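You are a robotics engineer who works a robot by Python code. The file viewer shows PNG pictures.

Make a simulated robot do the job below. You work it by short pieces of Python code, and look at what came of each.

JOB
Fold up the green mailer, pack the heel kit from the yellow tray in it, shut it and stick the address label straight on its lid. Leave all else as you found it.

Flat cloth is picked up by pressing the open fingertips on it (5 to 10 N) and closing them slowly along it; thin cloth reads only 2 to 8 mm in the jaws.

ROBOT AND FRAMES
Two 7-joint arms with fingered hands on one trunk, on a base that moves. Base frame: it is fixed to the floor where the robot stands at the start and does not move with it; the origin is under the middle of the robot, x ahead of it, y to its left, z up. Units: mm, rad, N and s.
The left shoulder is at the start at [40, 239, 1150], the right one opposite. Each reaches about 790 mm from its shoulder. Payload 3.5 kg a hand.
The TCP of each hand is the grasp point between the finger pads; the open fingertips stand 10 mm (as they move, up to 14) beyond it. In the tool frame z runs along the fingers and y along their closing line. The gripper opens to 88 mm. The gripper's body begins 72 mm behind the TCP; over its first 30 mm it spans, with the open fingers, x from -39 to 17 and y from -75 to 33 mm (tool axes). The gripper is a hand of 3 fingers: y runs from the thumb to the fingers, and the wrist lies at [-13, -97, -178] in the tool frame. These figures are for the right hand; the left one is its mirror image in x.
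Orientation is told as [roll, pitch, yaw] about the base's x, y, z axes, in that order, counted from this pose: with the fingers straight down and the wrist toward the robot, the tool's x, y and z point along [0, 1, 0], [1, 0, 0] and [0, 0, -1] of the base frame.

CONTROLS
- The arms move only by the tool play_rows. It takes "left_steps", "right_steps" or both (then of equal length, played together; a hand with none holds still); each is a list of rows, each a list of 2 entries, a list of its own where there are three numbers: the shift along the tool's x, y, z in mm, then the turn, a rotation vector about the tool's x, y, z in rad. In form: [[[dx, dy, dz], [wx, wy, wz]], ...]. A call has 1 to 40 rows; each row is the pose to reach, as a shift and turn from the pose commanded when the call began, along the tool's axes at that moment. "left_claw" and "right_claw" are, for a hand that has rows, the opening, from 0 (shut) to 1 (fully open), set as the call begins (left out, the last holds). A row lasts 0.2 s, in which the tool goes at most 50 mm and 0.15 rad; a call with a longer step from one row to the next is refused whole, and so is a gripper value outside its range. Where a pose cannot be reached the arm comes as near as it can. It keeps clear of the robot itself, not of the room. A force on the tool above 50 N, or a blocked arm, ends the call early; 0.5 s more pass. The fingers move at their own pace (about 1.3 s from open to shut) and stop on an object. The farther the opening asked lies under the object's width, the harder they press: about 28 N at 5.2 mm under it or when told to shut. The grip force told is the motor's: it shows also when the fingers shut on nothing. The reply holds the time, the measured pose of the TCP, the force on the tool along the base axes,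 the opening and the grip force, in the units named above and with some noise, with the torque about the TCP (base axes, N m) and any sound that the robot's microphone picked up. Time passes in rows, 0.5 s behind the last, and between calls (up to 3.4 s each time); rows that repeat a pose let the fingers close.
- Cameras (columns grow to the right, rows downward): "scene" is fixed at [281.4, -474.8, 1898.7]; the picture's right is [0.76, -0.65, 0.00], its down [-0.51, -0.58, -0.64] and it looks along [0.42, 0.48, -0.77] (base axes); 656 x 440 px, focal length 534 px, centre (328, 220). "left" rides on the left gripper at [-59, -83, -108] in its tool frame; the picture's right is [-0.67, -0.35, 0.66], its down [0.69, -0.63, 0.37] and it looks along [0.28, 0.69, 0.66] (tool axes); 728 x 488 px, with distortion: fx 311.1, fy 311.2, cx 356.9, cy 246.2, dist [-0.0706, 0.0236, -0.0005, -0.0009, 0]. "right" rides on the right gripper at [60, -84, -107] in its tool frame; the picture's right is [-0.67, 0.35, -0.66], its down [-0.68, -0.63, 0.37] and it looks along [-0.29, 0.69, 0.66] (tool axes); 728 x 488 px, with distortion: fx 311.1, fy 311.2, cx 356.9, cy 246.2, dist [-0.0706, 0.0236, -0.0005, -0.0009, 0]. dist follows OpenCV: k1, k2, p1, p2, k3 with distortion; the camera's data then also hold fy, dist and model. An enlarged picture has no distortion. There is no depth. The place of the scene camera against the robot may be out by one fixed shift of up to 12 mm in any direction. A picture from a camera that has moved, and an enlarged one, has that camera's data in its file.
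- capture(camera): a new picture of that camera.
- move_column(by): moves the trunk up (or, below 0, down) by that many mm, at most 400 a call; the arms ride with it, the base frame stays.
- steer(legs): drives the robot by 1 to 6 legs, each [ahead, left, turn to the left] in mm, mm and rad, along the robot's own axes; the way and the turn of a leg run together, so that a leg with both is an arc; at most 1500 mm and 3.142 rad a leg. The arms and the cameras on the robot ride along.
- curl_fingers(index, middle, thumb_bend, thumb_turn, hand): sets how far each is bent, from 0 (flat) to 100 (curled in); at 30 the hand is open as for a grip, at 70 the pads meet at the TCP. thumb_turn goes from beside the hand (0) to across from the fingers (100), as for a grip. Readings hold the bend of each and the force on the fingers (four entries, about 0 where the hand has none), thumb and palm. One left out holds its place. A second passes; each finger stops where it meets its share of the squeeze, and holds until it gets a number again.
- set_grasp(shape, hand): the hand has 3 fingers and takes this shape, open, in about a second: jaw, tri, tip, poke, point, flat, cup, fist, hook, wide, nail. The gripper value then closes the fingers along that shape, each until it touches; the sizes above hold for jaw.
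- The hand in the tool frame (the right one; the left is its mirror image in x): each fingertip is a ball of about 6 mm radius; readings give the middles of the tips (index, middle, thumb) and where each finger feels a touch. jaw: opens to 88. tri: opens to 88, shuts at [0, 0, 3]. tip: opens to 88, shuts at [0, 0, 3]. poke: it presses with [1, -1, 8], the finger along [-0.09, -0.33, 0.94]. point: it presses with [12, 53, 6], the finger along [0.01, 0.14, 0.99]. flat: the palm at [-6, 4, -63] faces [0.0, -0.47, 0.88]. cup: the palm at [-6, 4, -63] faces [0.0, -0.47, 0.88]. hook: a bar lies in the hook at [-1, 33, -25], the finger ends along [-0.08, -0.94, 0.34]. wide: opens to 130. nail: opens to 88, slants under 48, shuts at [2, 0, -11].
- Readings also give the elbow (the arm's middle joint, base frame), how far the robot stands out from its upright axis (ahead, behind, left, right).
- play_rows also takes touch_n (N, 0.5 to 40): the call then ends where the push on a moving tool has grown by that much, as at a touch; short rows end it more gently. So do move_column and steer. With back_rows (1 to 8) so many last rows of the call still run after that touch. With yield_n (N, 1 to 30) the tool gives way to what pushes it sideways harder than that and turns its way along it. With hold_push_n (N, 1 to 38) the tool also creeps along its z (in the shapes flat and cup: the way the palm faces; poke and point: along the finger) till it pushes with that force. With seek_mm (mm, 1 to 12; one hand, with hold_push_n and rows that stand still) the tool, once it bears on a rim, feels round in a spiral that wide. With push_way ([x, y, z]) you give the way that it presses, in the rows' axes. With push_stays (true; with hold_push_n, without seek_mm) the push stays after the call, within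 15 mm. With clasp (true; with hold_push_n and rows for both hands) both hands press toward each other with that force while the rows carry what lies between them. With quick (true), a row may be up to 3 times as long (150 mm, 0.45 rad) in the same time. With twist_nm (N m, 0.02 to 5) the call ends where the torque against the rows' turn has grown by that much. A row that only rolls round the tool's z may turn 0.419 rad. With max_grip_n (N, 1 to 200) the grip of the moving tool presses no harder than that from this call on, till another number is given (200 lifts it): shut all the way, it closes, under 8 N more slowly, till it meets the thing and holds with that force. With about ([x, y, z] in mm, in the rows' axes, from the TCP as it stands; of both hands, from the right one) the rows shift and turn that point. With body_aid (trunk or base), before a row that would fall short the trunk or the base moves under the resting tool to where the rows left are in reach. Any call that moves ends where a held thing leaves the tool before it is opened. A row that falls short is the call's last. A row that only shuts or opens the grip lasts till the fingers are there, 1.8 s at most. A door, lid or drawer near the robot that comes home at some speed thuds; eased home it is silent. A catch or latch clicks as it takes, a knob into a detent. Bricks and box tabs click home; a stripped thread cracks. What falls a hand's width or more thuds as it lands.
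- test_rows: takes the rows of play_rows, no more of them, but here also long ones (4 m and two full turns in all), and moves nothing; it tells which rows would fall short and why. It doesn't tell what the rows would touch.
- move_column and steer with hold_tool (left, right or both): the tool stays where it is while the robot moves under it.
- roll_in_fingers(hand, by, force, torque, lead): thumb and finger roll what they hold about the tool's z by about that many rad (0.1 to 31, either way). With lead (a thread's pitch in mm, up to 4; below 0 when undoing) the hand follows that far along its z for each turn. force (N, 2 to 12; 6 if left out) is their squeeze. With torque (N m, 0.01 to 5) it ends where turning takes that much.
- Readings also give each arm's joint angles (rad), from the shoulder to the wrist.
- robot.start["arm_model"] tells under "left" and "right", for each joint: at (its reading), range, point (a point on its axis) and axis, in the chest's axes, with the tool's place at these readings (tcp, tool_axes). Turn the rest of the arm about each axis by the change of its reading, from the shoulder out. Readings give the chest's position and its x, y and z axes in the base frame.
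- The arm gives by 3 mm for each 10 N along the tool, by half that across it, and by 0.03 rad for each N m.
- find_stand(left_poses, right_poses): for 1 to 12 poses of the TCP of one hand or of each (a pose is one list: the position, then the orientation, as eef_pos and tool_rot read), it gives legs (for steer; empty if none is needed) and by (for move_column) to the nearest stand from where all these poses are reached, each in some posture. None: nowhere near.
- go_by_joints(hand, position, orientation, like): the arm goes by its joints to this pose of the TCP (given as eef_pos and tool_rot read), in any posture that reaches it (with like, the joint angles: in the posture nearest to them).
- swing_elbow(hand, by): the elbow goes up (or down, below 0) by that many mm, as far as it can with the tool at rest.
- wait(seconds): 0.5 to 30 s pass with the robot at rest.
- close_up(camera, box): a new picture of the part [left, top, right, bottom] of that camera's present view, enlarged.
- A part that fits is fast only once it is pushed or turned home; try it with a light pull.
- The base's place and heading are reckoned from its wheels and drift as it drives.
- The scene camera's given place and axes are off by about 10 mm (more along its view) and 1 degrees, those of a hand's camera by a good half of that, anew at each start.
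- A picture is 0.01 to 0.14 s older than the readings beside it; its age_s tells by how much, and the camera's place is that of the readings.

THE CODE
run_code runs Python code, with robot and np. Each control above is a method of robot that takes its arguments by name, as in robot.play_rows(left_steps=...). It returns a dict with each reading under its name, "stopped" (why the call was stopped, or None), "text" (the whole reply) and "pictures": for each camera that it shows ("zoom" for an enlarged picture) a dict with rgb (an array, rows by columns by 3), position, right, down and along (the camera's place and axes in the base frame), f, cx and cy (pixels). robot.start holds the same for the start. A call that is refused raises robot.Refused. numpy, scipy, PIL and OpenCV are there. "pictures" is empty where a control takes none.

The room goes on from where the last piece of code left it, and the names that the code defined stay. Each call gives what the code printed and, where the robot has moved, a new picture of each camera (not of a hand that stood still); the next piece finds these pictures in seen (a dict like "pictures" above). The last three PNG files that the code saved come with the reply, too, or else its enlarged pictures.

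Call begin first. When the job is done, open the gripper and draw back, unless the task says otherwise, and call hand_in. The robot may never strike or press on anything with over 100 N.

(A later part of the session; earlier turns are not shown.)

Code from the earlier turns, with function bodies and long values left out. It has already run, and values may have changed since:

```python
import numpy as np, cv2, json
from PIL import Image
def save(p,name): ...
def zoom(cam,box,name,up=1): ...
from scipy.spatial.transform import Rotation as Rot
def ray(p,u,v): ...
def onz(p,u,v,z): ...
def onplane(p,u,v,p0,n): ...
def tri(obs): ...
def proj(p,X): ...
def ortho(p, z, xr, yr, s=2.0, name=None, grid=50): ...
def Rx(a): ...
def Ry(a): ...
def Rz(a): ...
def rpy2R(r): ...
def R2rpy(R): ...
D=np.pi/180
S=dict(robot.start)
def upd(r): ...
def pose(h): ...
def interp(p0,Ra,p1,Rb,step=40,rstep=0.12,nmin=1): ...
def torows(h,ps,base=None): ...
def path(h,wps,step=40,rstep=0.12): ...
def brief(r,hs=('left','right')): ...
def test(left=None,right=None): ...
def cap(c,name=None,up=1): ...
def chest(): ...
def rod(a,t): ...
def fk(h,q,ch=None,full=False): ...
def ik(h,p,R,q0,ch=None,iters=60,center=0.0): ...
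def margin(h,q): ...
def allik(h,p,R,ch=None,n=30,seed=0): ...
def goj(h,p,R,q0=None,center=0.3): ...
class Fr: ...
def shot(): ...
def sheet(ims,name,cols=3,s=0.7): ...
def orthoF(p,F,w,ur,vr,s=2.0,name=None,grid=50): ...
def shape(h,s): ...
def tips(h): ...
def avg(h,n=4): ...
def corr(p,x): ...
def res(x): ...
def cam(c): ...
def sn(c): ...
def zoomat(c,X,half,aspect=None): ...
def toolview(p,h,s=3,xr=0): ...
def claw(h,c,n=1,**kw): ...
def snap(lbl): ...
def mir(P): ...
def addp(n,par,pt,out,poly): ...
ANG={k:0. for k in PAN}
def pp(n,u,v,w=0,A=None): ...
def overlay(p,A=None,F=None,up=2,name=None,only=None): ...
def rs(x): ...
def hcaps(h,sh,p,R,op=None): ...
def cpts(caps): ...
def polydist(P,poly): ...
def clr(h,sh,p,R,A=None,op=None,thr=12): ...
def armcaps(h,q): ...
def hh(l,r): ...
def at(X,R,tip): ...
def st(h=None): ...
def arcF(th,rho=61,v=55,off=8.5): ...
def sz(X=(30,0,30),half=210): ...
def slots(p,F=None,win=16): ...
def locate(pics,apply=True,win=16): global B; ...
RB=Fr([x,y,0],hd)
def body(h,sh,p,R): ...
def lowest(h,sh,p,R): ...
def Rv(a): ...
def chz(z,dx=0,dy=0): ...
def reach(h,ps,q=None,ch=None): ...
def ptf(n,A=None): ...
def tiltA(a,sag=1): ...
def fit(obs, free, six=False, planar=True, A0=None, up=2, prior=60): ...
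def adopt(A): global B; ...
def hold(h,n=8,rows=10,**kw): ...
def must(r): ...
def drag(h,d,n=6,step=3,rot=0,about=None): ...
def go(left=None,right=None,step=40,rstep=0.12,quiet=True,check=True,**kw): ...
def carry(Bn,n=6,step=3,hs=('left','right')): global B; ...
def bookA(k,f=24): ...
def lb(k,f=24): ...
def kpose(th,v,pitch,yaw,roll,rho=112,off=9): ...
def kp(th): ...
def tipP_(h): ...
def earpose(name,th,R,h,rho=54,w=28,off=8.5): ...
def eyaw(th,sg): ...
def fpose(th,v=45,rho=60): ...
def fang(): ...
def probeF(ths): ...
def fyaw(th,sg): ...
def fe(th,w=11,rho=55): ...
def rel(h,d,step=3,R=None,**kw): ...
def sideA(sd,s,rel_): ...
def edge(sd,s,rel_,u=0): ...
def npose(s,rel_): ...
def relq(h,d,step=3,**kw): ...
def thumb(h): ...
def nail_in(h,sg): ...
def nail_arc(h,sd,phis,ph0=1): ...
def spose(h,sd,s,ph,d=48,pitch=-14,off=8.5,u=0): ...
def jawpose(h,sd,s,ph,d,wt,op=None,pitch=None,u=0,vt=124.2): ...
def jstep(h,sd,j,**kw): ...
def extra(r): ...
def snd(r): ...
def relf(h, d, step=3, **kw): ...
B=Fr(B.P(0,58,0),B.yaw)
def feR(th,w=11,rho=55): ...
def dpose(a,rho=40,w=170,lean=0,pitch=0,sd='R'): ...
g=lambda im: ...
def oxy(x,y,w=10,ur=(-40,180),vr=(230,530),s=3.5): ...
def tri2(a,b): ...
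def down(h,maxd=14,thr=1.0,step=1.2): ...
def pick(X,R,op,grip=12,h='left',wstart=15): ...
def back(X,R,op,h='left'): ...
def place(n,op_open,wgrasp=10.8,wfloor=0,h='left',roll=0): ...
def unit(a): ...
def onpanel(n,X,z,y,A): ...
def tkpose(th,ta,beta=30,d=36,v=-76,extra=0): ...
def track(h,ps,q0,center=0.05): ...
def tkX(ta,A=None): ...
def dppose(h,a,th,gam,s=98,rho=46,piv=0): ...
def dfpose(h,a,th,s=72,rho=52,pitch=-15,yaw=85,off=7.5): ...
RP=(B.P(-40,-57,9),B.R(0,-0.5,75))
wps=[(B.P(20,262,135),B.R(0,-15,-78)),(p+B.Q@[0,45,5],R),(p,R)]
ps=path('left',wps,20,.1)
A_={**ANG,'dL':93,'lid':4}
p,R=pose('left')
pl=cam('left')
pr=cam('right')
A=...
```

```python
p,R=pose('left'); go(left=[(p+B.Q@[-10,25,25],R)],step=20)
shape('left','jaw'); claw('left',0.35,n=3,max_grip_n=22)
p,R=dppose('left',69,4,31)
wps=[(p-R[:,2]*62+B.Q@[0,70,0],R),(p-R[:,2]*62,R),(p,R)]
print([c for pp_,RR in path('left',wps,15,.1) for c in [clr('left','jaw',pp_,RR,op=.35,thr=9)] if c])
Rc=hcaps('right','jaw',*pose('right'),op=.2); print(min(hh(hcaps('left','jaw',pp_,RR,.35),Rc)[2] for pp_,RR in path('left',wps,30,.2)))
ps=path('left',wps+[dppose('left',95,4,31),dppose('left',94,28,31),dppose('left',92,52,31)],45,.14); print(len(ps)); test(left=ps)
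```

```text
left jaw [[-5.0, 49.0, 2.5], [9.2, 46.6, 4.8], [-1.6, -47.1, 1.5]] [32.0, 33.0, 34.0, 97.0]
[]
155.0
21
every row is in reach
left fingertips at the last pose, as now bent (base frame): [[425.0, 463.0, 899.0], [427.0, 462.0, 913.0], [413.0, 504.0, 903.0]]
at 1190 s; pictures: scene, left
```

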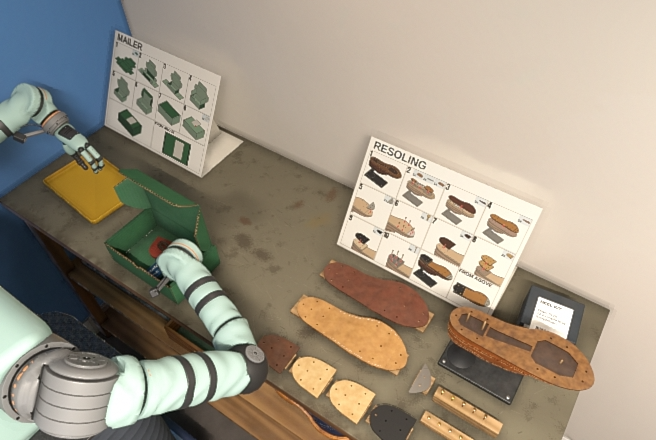

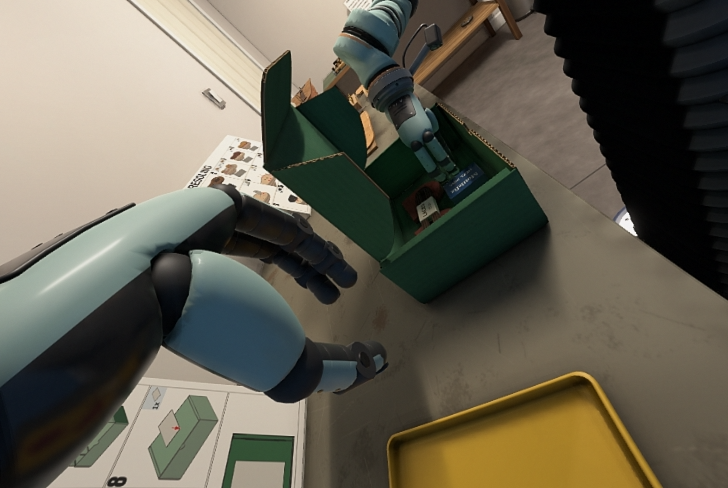

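```python
go(left=wps[:2],step=25); go(left=wps[2:],step=8,touch_n=3)
r=claw('left',0,n=5,max_grip_n=22); st('left')
relf('right',[0,0,8],4); relf('right',[0,0,95],15)
go(right=[(B.P(-45,-210,128),B.R(0,-10,80))],step=25)
shape('right','point')
def rf(a,th): 
    p,R=dfpose('right',a,th,s=92,rho=50,yaw=82); return p,R
p,R=rf(61,4)
go(right=[(p+B.Q@[8,-35,0],R)],step=20); go(right=[(p+B.Q@[3,-6,0],R)],step=8,touch_n=3); st()
overlay(cam('left'),name='a.png'); overlay(cam('right'),name='b.png')
for a,th in ((92,4),(92,28),(91,52)):
    p,R=rf(a,th); print(clr('right','point',p,R,A={**ANG,'dR':a,'lid':th},thr=12),ik('right',p,R,S['right_joint angles'])[0].round(2),body('right','point',p,R))
```

```text
left B: [ 29.3 119.5 168.2] rpy [  32.9    0.5 -111.3] tips [[25.8, 118.7, 162.0], [36.4, 113.4, 169.9], [32.7, 125.9, 167.4]] F [ 0.4 -1.7 -0.1] ff [10.8, 8.8, 0.0, 0.0, 19.0, 0.0]
right point [[12.2, 52.9, 0.2], [-8.3, -5.5, -44.7], [16.9, 27.8, -22.1]] [28.0, 97.0, 100.0, 67.0]
left B: [ 30.9 119.5 168.4] rpy [  32.8    0.5 -111.3] tips [[25.9, 118.6, 161.0], [37.6, 113.0, 170.1], [32.9, 126.6, 165.6]] F [ 0.3 -0.9  1.5] ff [11.2, 10.7, 0.0, 0.0, 20.9, 0.1]
right B: [  40.2 -195.4  150.5] rpy [  0.2 -14.9  82. ] tips [[35.2, -144.1, 163.9], [45.3, -214.8, 195.4], [28.4, -174.1, 179.7]] F [-0.2 -0.5  0.4] ff [0.0, 0.0, 0.1, 0.0, 0.0, 0.0]
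{'dR': ('i2', -2.7)} [ 0.9  0.9 -0.7  1.9  1.9 -1.2 -0.2] ('cam', 213)
{'dR': ('i2', -2.8)} [ 0.8  0.9 -0.7  1.9  1.8 -1.1 -0.2] ('cam', 182)
{'dR': ('i2', -2.7)} [ 0.7  0.8 -0.7  2.   1.8 -1.1 -0.3] ('cam', 165)
at 1208 s; pictures: scene, right, left, a.png, b.png
```

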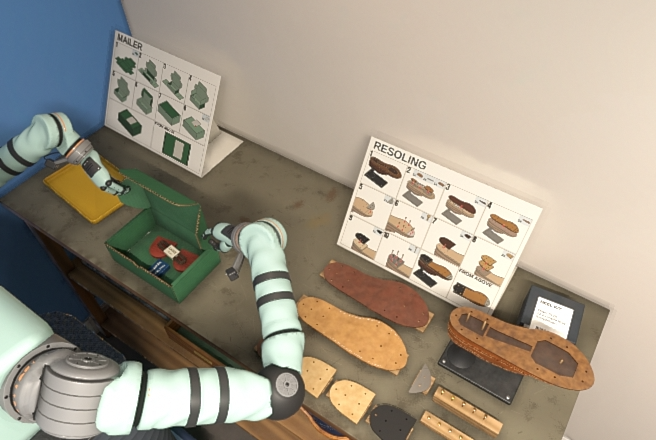

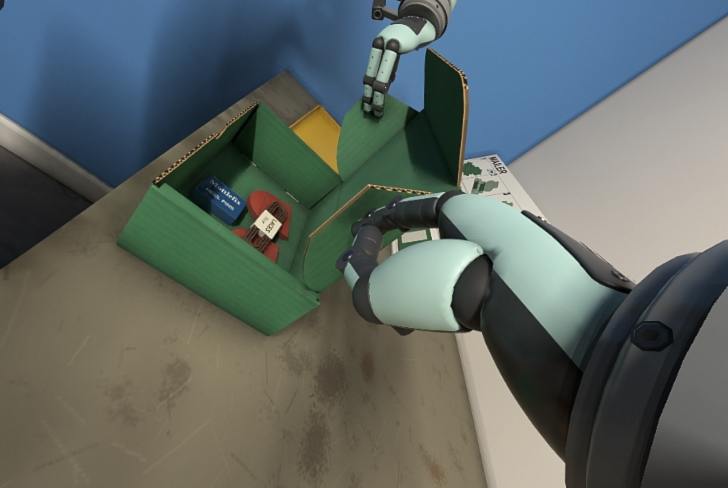

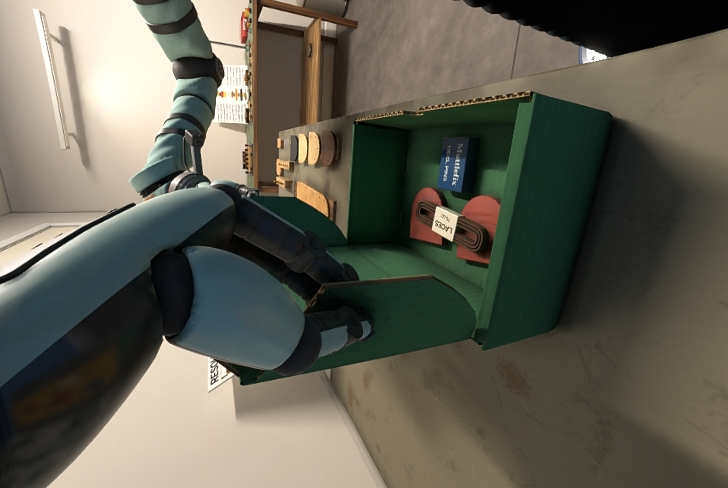

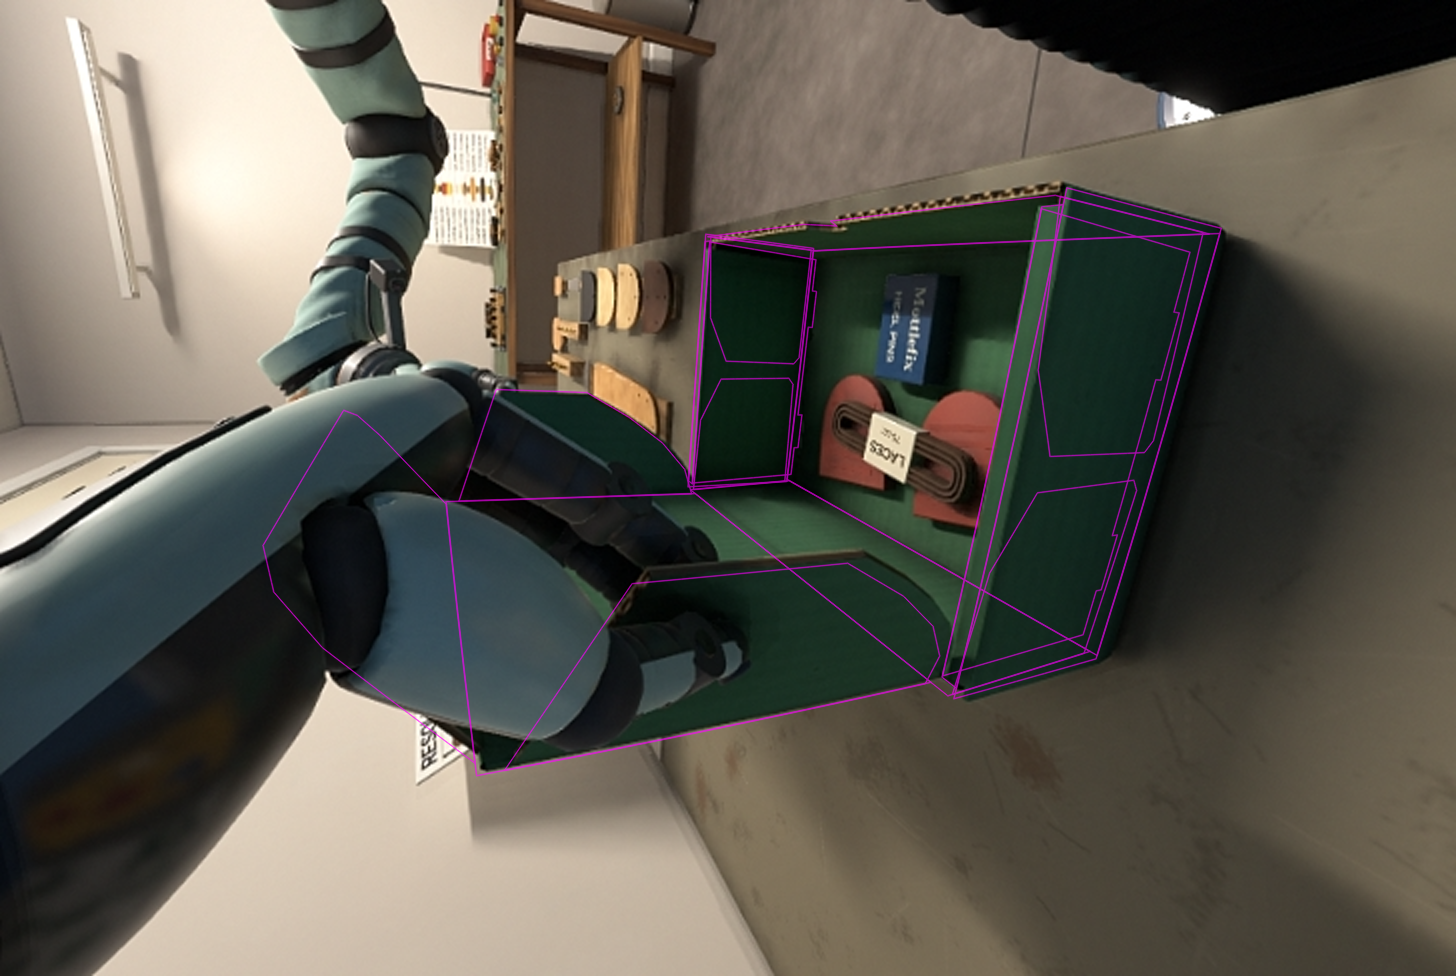

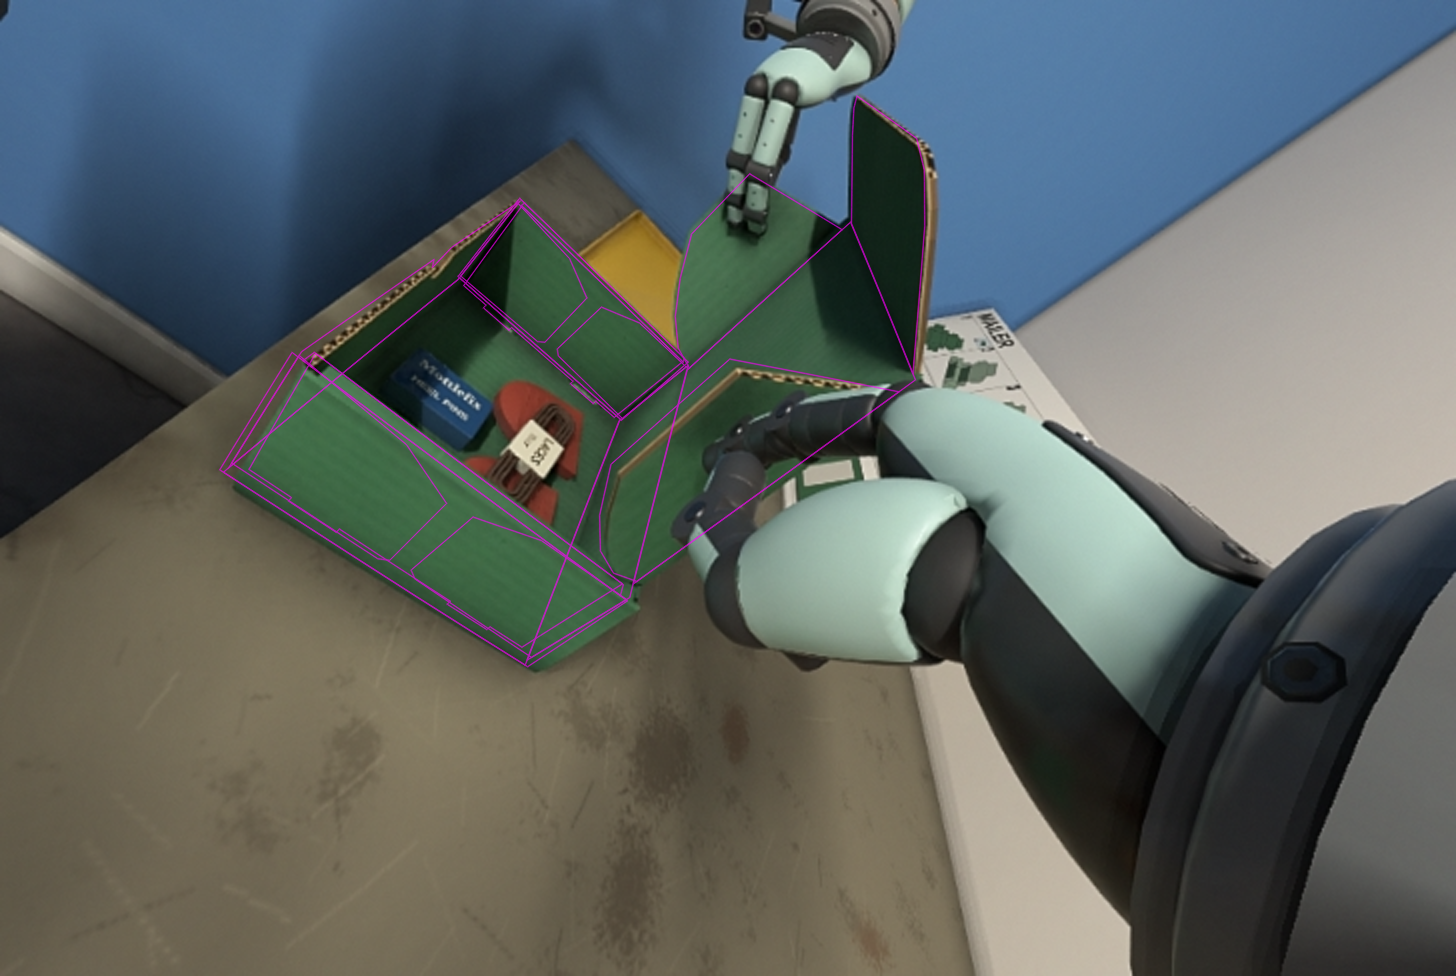

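```python
def both(aL,aR,th,n=5,**kw):
    a={}
    for h,(p2,R2) in (('left',dppose('left',aL,th,31)),('right',rf(aR,th))):
        p,R=pose(h); rv=Rot.from_matrix(R.T@R2).as_rotvec()
        a[h+'_steps']=[[(R.T@(p2-p)*i/n).tolist(),(rv*i/n).tolist()] for i in range(1,n+1)]
    r=upd(robot.play_rows(**a,touch_n=9,**kw))
    print((aL,aR,th),r['stopped'],snd(r),np.array(S['left_force'])@B.Q,np.array(S['right_force'])@B.Q,S['right_finger forces'][0])
    if r['stopped'] or 'short' in r['text']: raise RuntimeError('stop')
both(71,63,4,3); both(83,78,4); both(94,92,5); both(94,92,13)
A_={**ANG,'dL':94,'dR':92,'lid':13}
overlay(cam('left'),A=A_,name='a.png'); overlay(cam('right'),A=A_,name='b.png'); overlay(sz((20,0,100),170),A=A_,name='c.png')
```

```text
(71, 63, 4) None  [-0.4 -0.4  0. ] [ 1.  -0.8 -0.1] 0.3
(83, 78, 4) None  [-0.   0.6  0.7] [ 0.6 -1.2 -0.5] 0.9
(94, 92, 5) None  [-0.3  0.8 -0.3] [-0.1 -1.4  0.8] 0.9
(94, 92, 13) None  [-0.5  1.   3.1] [ 0.4 -0.5 -0.7] 1.2
at 1216 s; pictures: scene, right, left, a.png, b.png, c.png
```

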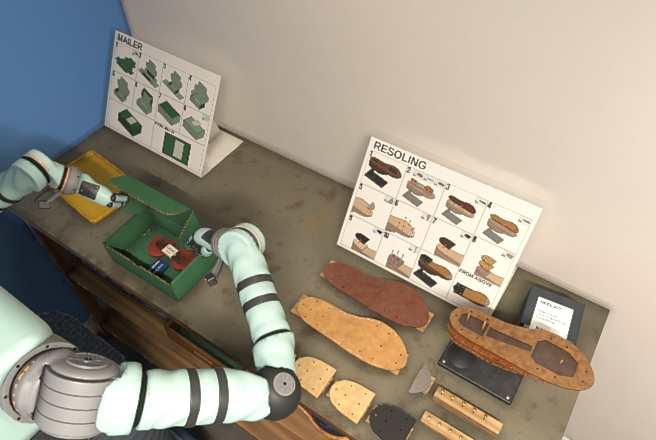

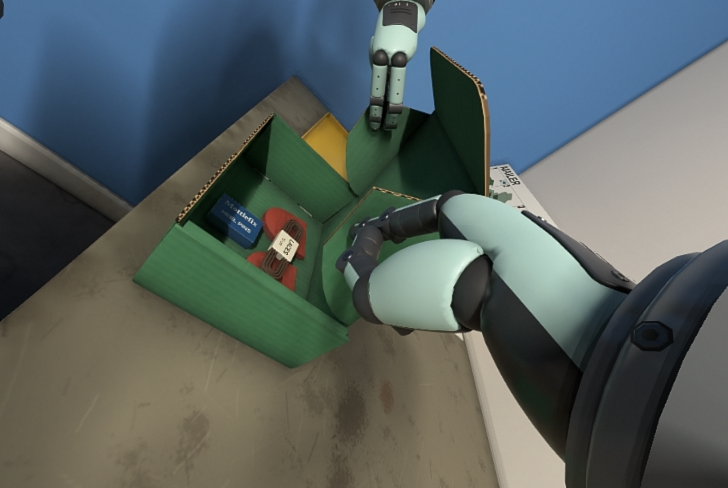

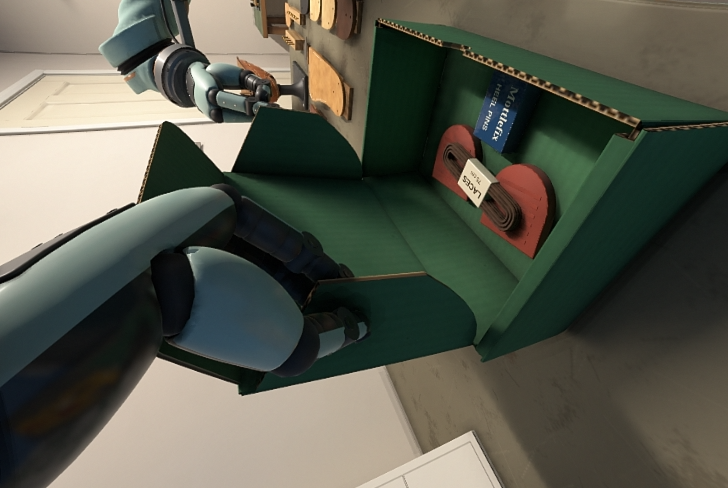

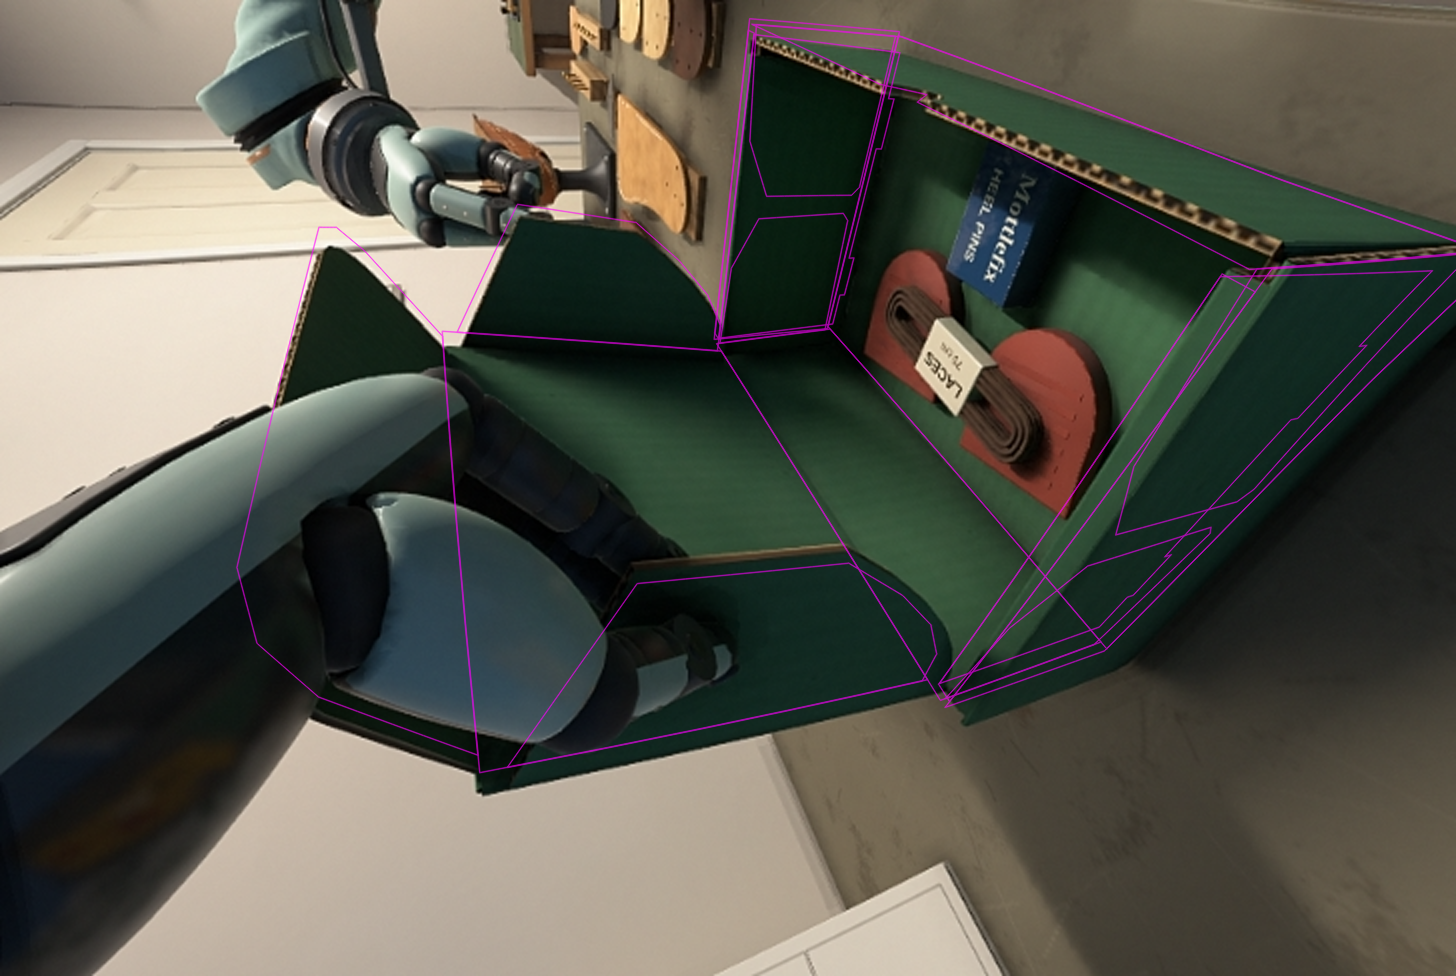

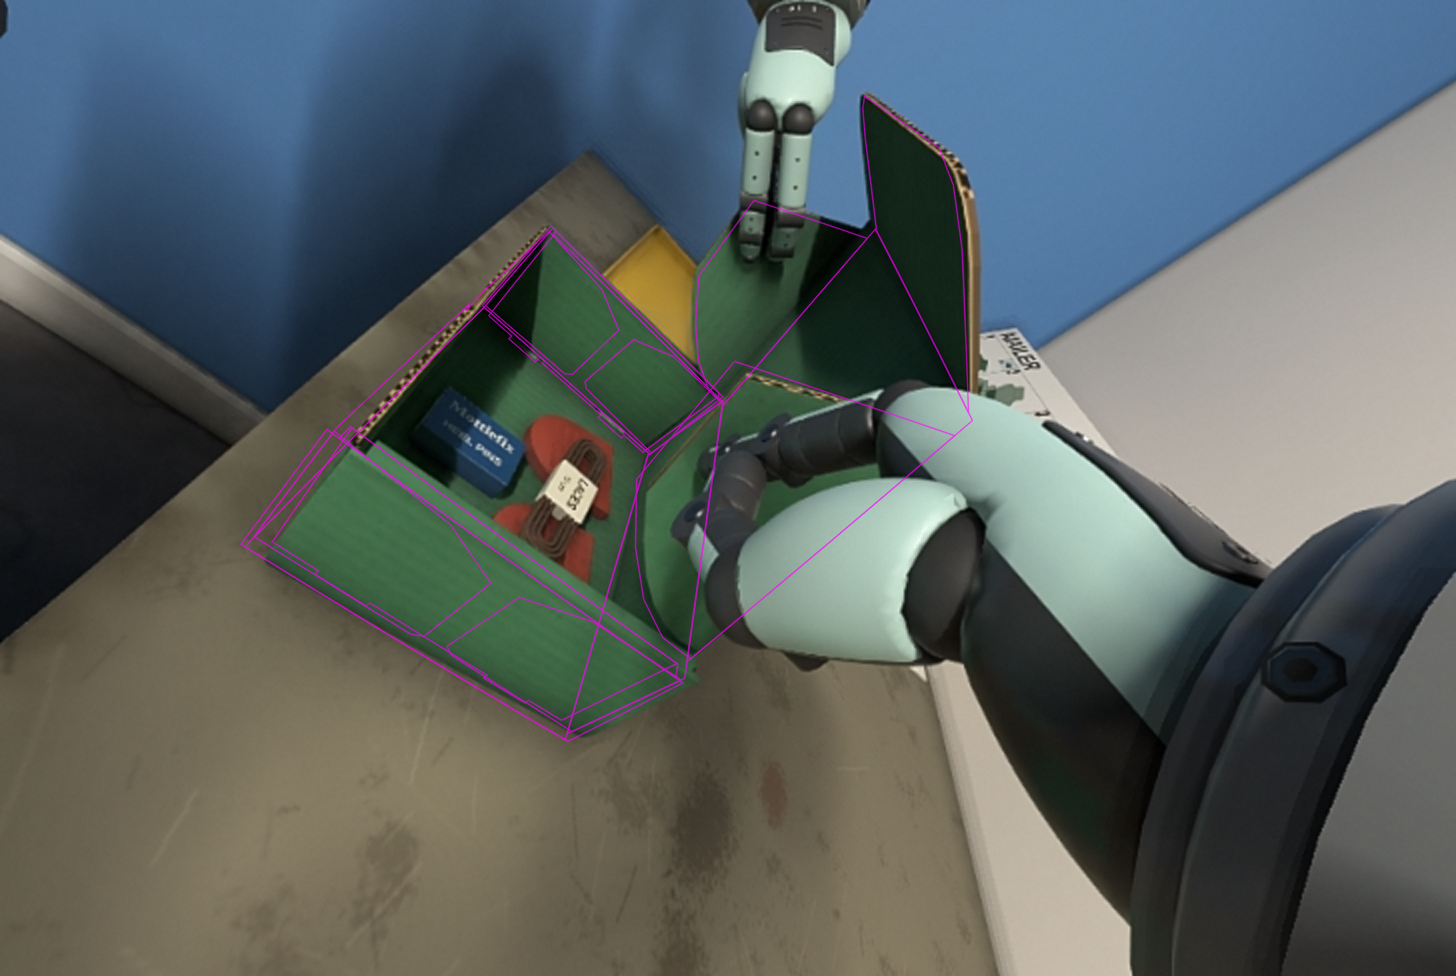

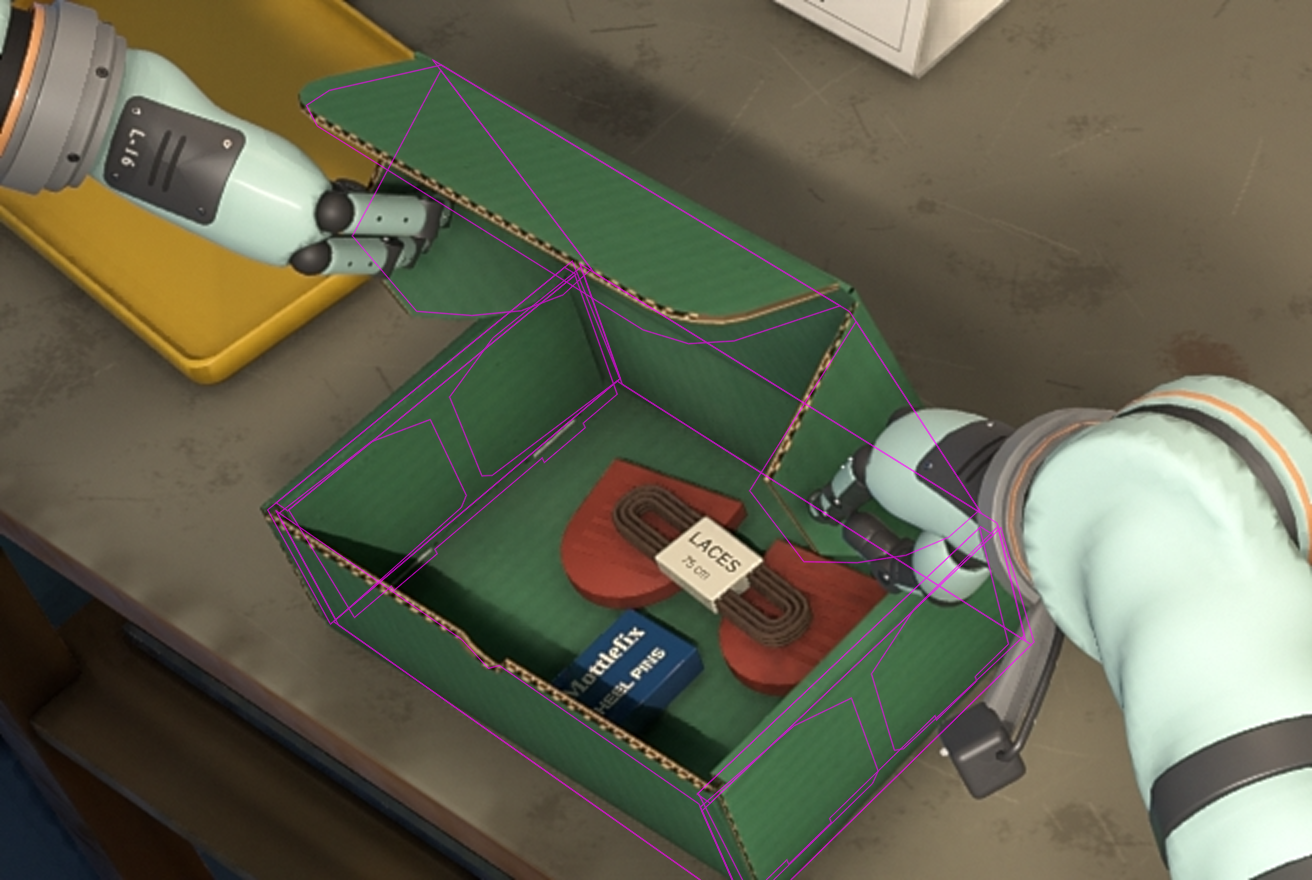

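```python
pl=cam('left'); pr=cam('right'); ps_=sz((20,0,100),170)
A=fit([(pl,'F',(-147,-112.5),(756,43)),(pl,'F',(-147,112.5),(1281,247)),(pl,'dR',(262,-168),(516,219)),(pl,'lid',(290.5,-104.5),(445,348)),(pl,'dL',(262,168),(633,563)),(pl,'dL',(210,168),(843,547)),(pl,'lid',(290.5,104.5),(481,790)),(pl,'SL',(75.5,188.5),(965,718)),(ps_,'F',(-147,112.5),(268,513)),(ps_,'F',(-147,-112.5),(716,785)),(ps_,'dR',(262,-168),(768,480)),(ps_,'lid',(290.5,-104.5),(851,290)),(ps_,'lid',(290.5,104.5),(420,56)),(ps_,'dL',(210,168),(413,315)),(pr,'F',(-147,-112.5),(357,441)),(pr,'dR',(262,-168),(747,376))],['lid','dL','dR'],A0=A_)
z1=zoomat('right',B.P(55,-107,80),35); z2=zoomat('left',B.P(55,110,80),35)
Image.fromarray(g(np.vstack([z1['rgb'],z2['rgb']]))).save('a.png')
```

```text
base [1.  4.7 2.7] {'lid': 12.7, 'dL': 100.5, 'dR': 86.7} res [2.5 4.7 1.  0.9 0.8 0.6 1.4 1.6 1.6 3.6 1.  1.7 3.7 1.3 1.5 1.7]
at 1216 s; pictures: a.png
```

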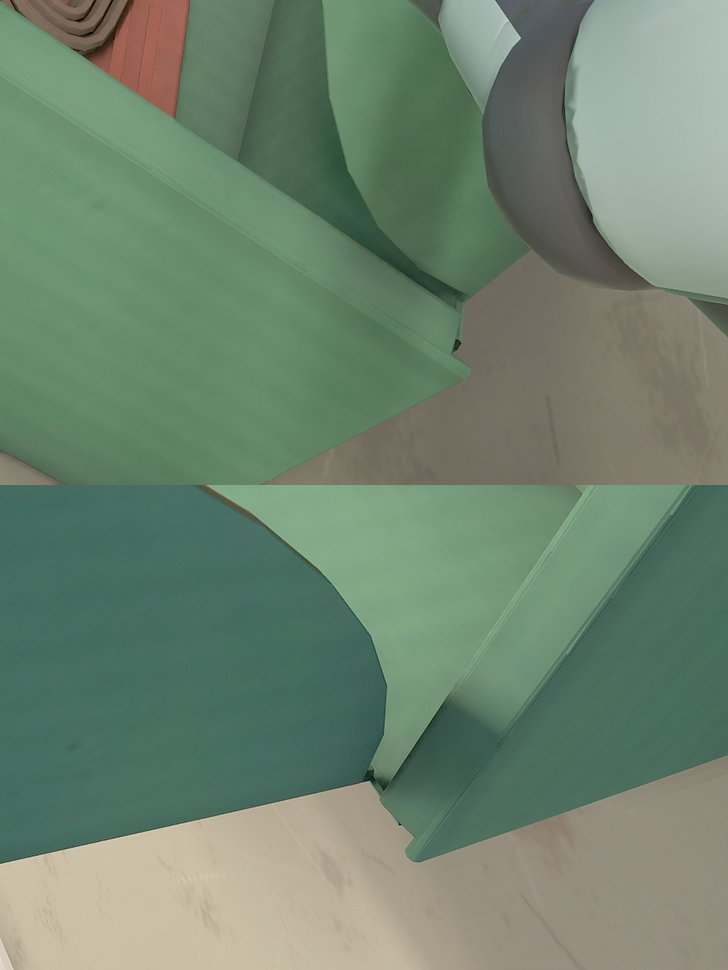

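```python
import inspect
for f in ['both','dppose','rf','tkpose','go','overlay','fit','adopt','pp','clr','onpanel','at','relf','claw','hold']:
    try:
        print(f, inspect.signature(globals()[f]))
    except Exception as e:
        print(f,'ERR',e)
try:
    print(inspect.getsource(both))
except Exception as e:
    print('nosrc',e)
print(A)
print(ANG)
brief()
```

```text
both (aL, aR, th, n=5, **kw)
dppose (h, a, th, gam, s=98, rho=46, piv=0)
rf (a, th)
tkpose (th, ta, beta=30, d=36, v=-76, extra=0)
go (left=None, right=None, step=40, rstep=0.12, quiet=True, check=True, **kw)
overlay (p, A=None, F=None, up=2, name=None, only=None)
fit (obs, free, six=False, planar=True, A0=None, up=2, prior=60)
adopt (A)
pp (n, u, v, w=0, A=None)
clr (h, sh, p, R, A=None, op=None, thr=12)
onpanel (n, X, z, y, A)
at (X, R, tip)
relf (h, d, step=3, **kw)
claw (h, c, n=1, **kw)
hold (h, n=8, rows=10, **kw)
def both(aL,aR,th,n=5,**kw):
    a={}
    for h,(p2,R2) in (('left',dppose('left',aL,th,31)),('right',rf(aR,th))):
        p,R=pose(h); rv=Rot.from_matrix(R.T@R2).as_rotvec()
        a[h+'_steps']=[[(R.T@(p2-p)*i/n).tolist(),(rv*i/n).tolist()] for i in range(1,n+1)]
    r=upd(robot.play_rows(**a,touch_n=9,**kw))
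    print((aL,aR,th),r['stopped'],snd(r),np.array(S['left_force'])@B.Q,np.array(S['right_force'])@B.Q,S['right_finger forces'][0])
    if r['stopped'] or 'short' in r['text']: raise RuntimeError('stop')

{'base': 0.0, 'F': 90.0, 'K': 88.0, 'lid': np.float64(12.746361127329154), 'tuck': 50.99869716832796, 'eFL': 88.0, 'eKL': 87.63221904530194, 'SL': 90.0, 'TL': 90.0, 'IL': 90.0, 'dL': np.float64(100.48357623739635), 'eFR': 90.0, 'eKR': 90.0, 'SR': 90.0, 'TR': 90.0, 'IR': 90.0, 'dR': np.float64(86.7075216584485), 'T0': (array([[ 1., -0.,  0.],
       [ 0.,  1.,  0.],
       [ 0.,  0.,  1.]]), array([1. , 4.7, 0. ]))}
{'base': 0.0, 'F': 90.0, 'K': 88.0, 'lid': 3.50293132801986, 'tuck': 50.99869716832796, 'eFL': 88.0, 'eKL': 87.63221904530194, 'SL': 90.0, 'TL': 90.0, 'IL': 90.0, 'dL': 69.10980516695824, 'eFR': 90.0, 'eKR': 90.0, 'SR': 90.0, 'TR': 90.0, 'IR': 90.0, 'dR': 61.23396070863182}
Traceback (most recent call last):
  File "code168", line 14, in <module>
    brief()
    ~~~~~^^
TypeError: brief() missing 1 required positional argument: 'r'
at 1216 s; pictures: none, as the robot has not moved
```

```python
for c in ['scene','left','right']:
    p=cam(c)
    overlay(p,A,name=f'ov_{c}.png')
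for h in ['left','right']:
    p,R=pose(h); print(h,B.inv(p),B.rpy(R),S[h+'_joint angles'],S[h+'_force'])
```

```text
left [ 11.5 102.3 159.7] [ 41.9  -0.5 -85.8] [0.342, 0.855, -0.134, 2.311, 1.433, -1.372, -0.541] [-0.7, 0.9, 3.1]
right [  14.4 -162.7  137.6] [ -0.5 -14.7  82.1] [0.859, 0.876, -0.691, 1.911, 1.89, -1.155, -0.209] [0.5, -0.4, -0.7]
at 1216 s; pictures: ov_scene.png, ov_left.png, ov_right.png
```

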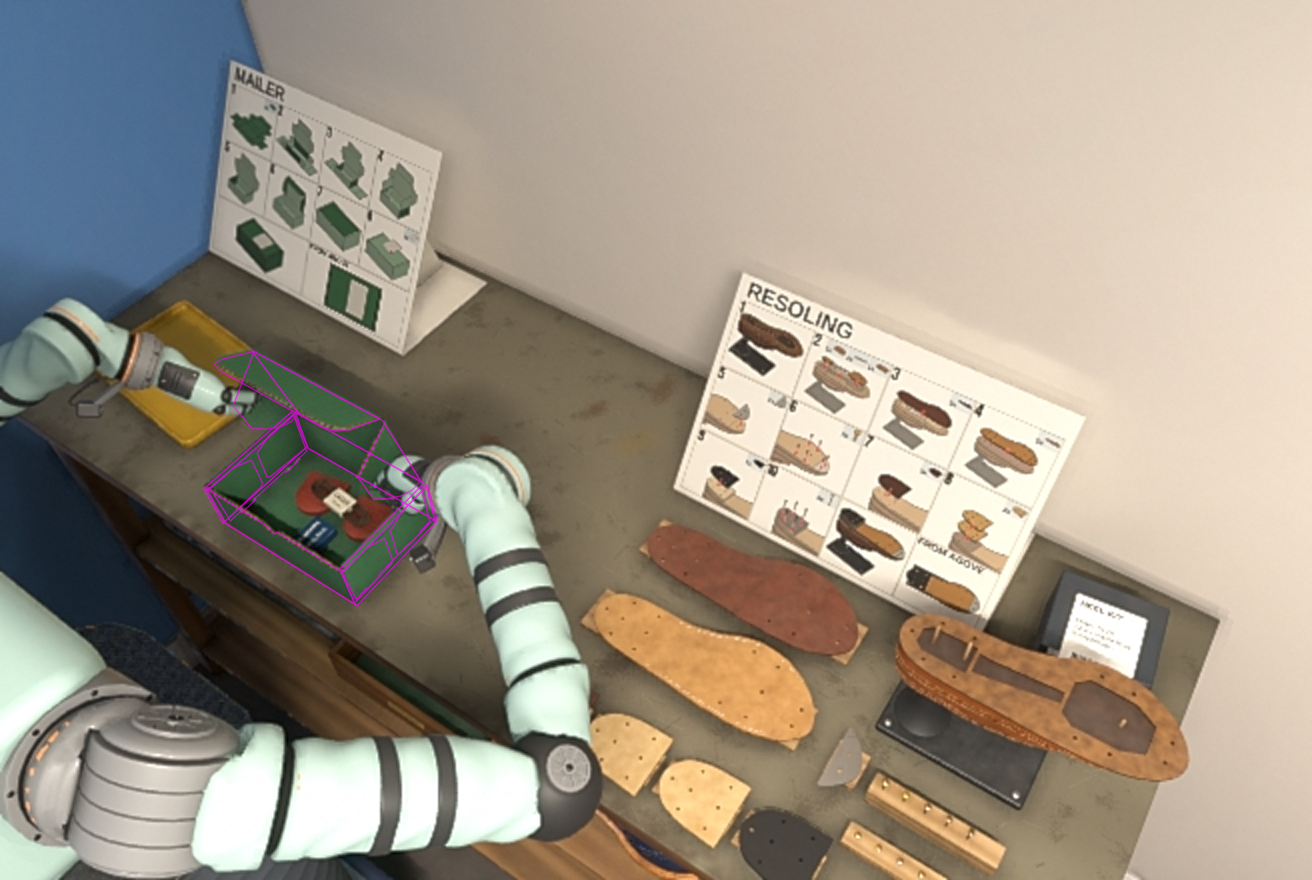

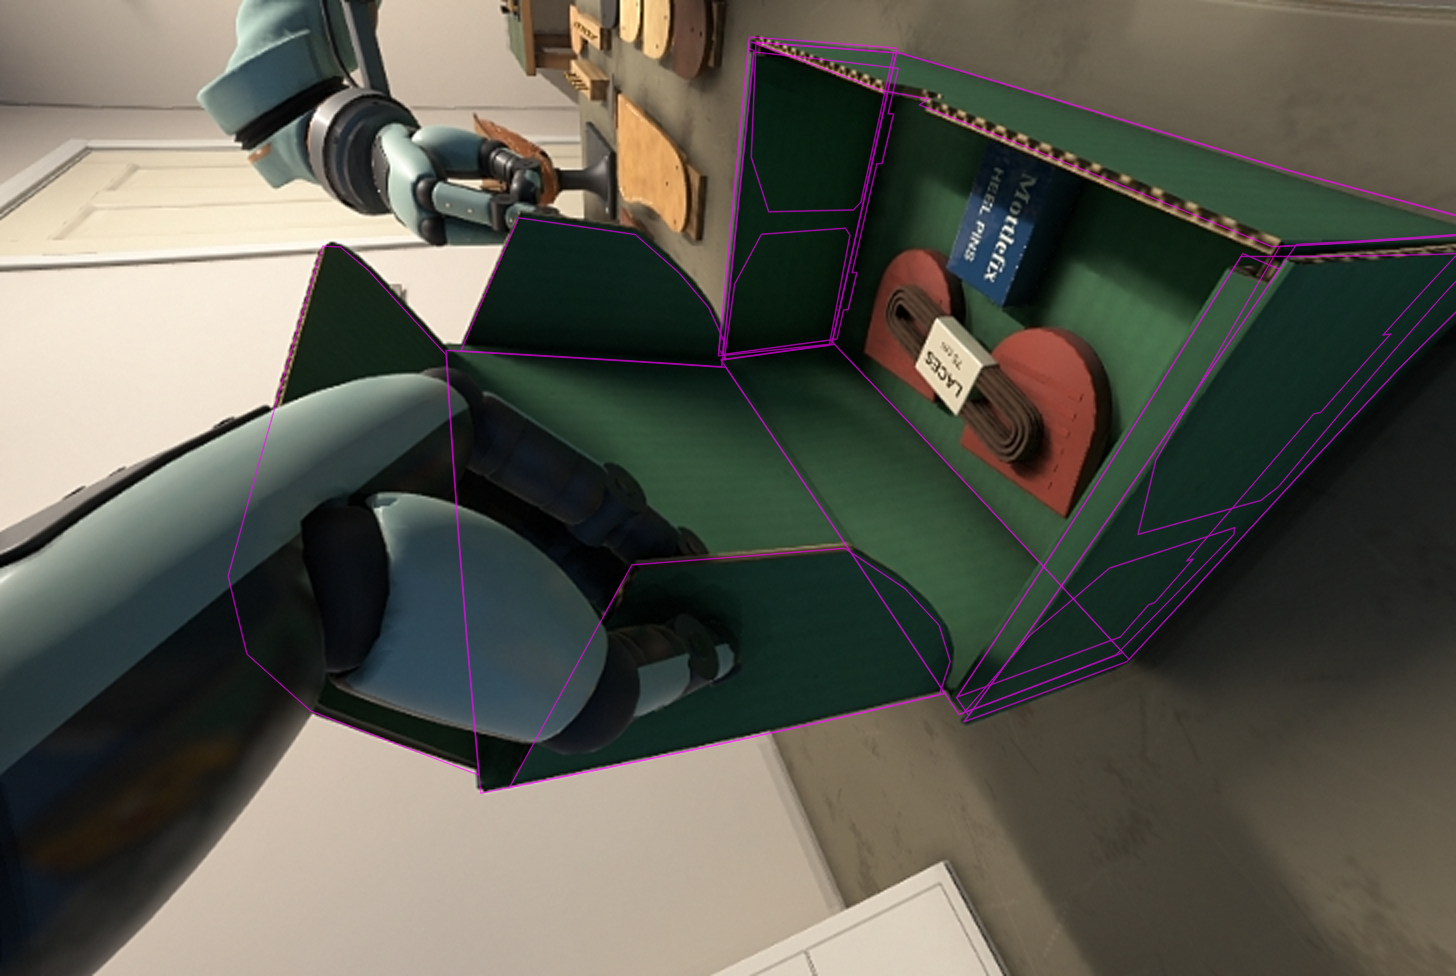

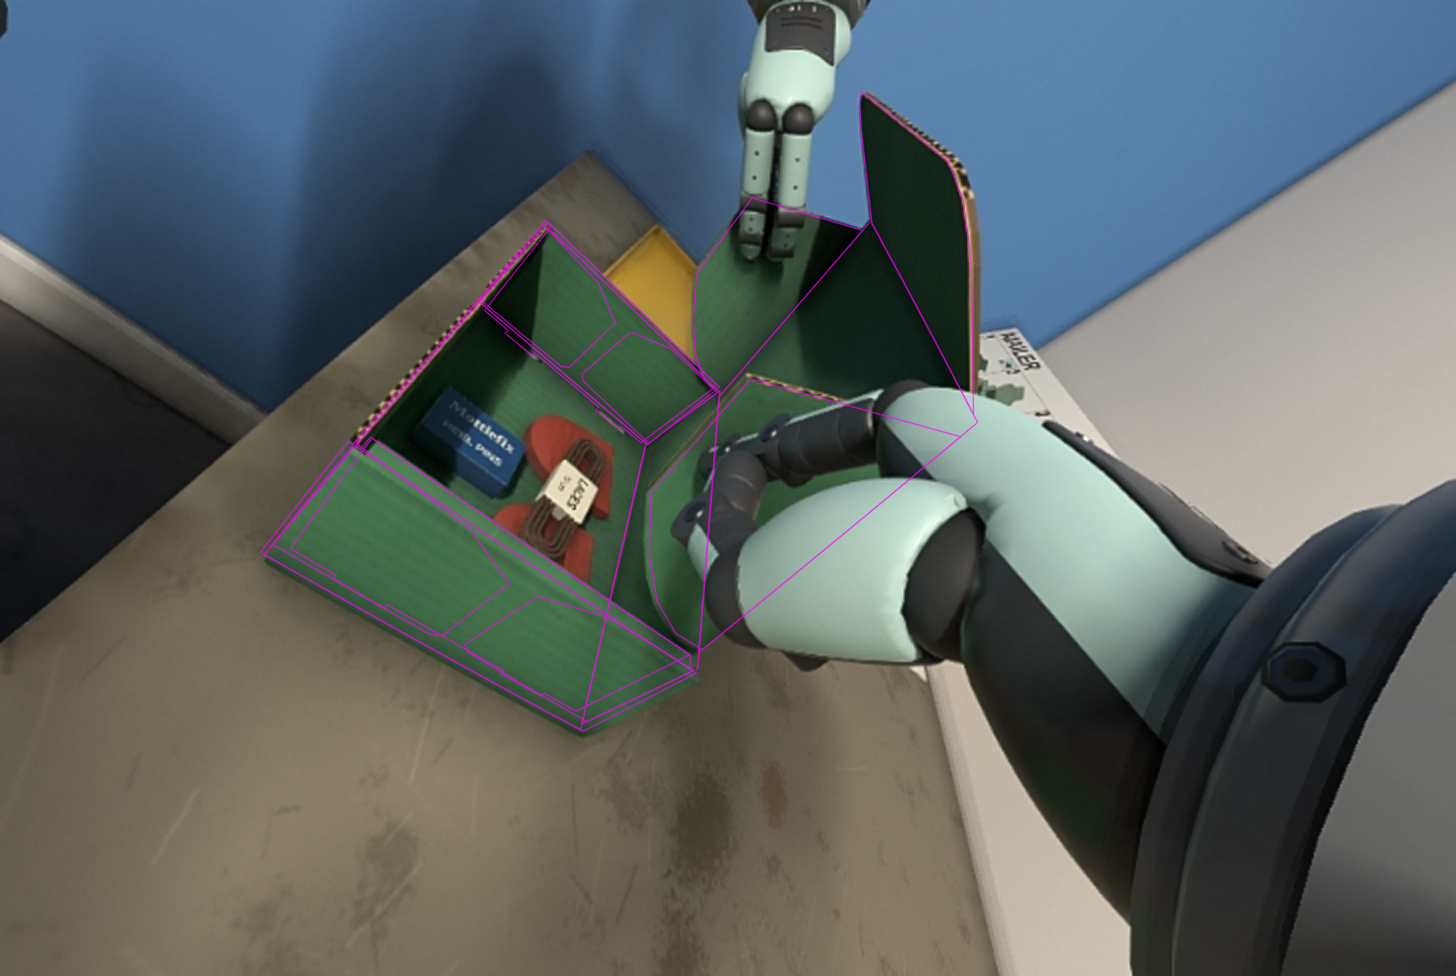

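```python
Bold=B; ANGold=dict(ANG)
A2=dict(A); adopt(A2); A=None
ANG['dL']=69; ANG['dR']=61
def cmp(h,pr):
    p,R=pose(h); p2,R2=pr; print(h,'dp(B)',(p2-p)@B.Q,'rot deg (B)',(Rot.from_matrix(R2@R.T).as_rotvec()@B.Q)/D)
for aL in (94,97,100): cmp('left',dppose('left',aL,13,31))
for aR in (87,90,92,95): cmp('right',rf(aR,13))
print(S['right_fingertips'],S['right_bend'],S['right_finger forces'],S['left_finger forces'],S['left_opening'])
```

```text
[469.5 394.7 804.3] 17.18 {'F': 90, 'K': 88, 'lid': 13, 'tuck': 51, 'eFL': 88, 'eKL': 88, 'SL': 90, 'TL': 90, 'IL': 90, 'dL': 100, 'eFR': 90, 'eKR': 90, 'SR': 90, 'TR': 90, 'IR': 90, 'dR': 87}
left dp(B) [-2.2  4.2  0.2] rot deg (B) [-0.3 -0.   2.4]
left dp(B) [-1.9  1.8  0.2] rot deg (B) [-0.9 -0.   5.3]
left dp(B) [-1.6 -0.6  0.3] rot deg (B) [-1.4 -0.   8.3]
right dp(B) [7.6 0.1 1.6] rot deg (B) [0.3 0.4 2.6]
right dp(B) [7.1 2.7 1.6] rot deg (B) [0.3 0.4 2.6]
right dp(B) [6.9 4.5 1.5] rot deg (B) [0.3 0.4 2.6]
right dp(B) [6.7 7.1 1.5] rot deg (B) [0.3 0.4 2.6]
[[10.2, 54.0, -0.1], [-7.6, -6.3, -48.2], [14.7, 26.3, -23.2]] [26.0, 100.0, 98.0, 88.0] [1.2, 0.1, 0.1, 0.0, 0.0, 0.0] [12.8, 9.8, 0.0, 0.0, 24.0, 0.0] 0.1
at 1216 s; pictures: none, as the robot has not moved
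```

```python
both(98,95,14,n=4)
both(98,95,22,n=5)
A={**ANG,'lid':22,'dL':98,'dR':91}
for c in ['left','right']:
    p=cam(c); globals()['p_'+c]=p
    overlay(p,A,name=f'ov_{c}.png',only=['lid','dL','dR','TL','TR','F','tuck','K'])
```

```text
(98, 95, 14) None  [0.8 0.3 2.2] [ 0.8 -1.3 -0.1] 1.2
(98, 95, 22) None  [1.2 1.6 1.7] [ 0.  -0.3  0.4] 0.8
at 1219 s; pictures: scene, right, left, ov_left.png, ov_right.png
```

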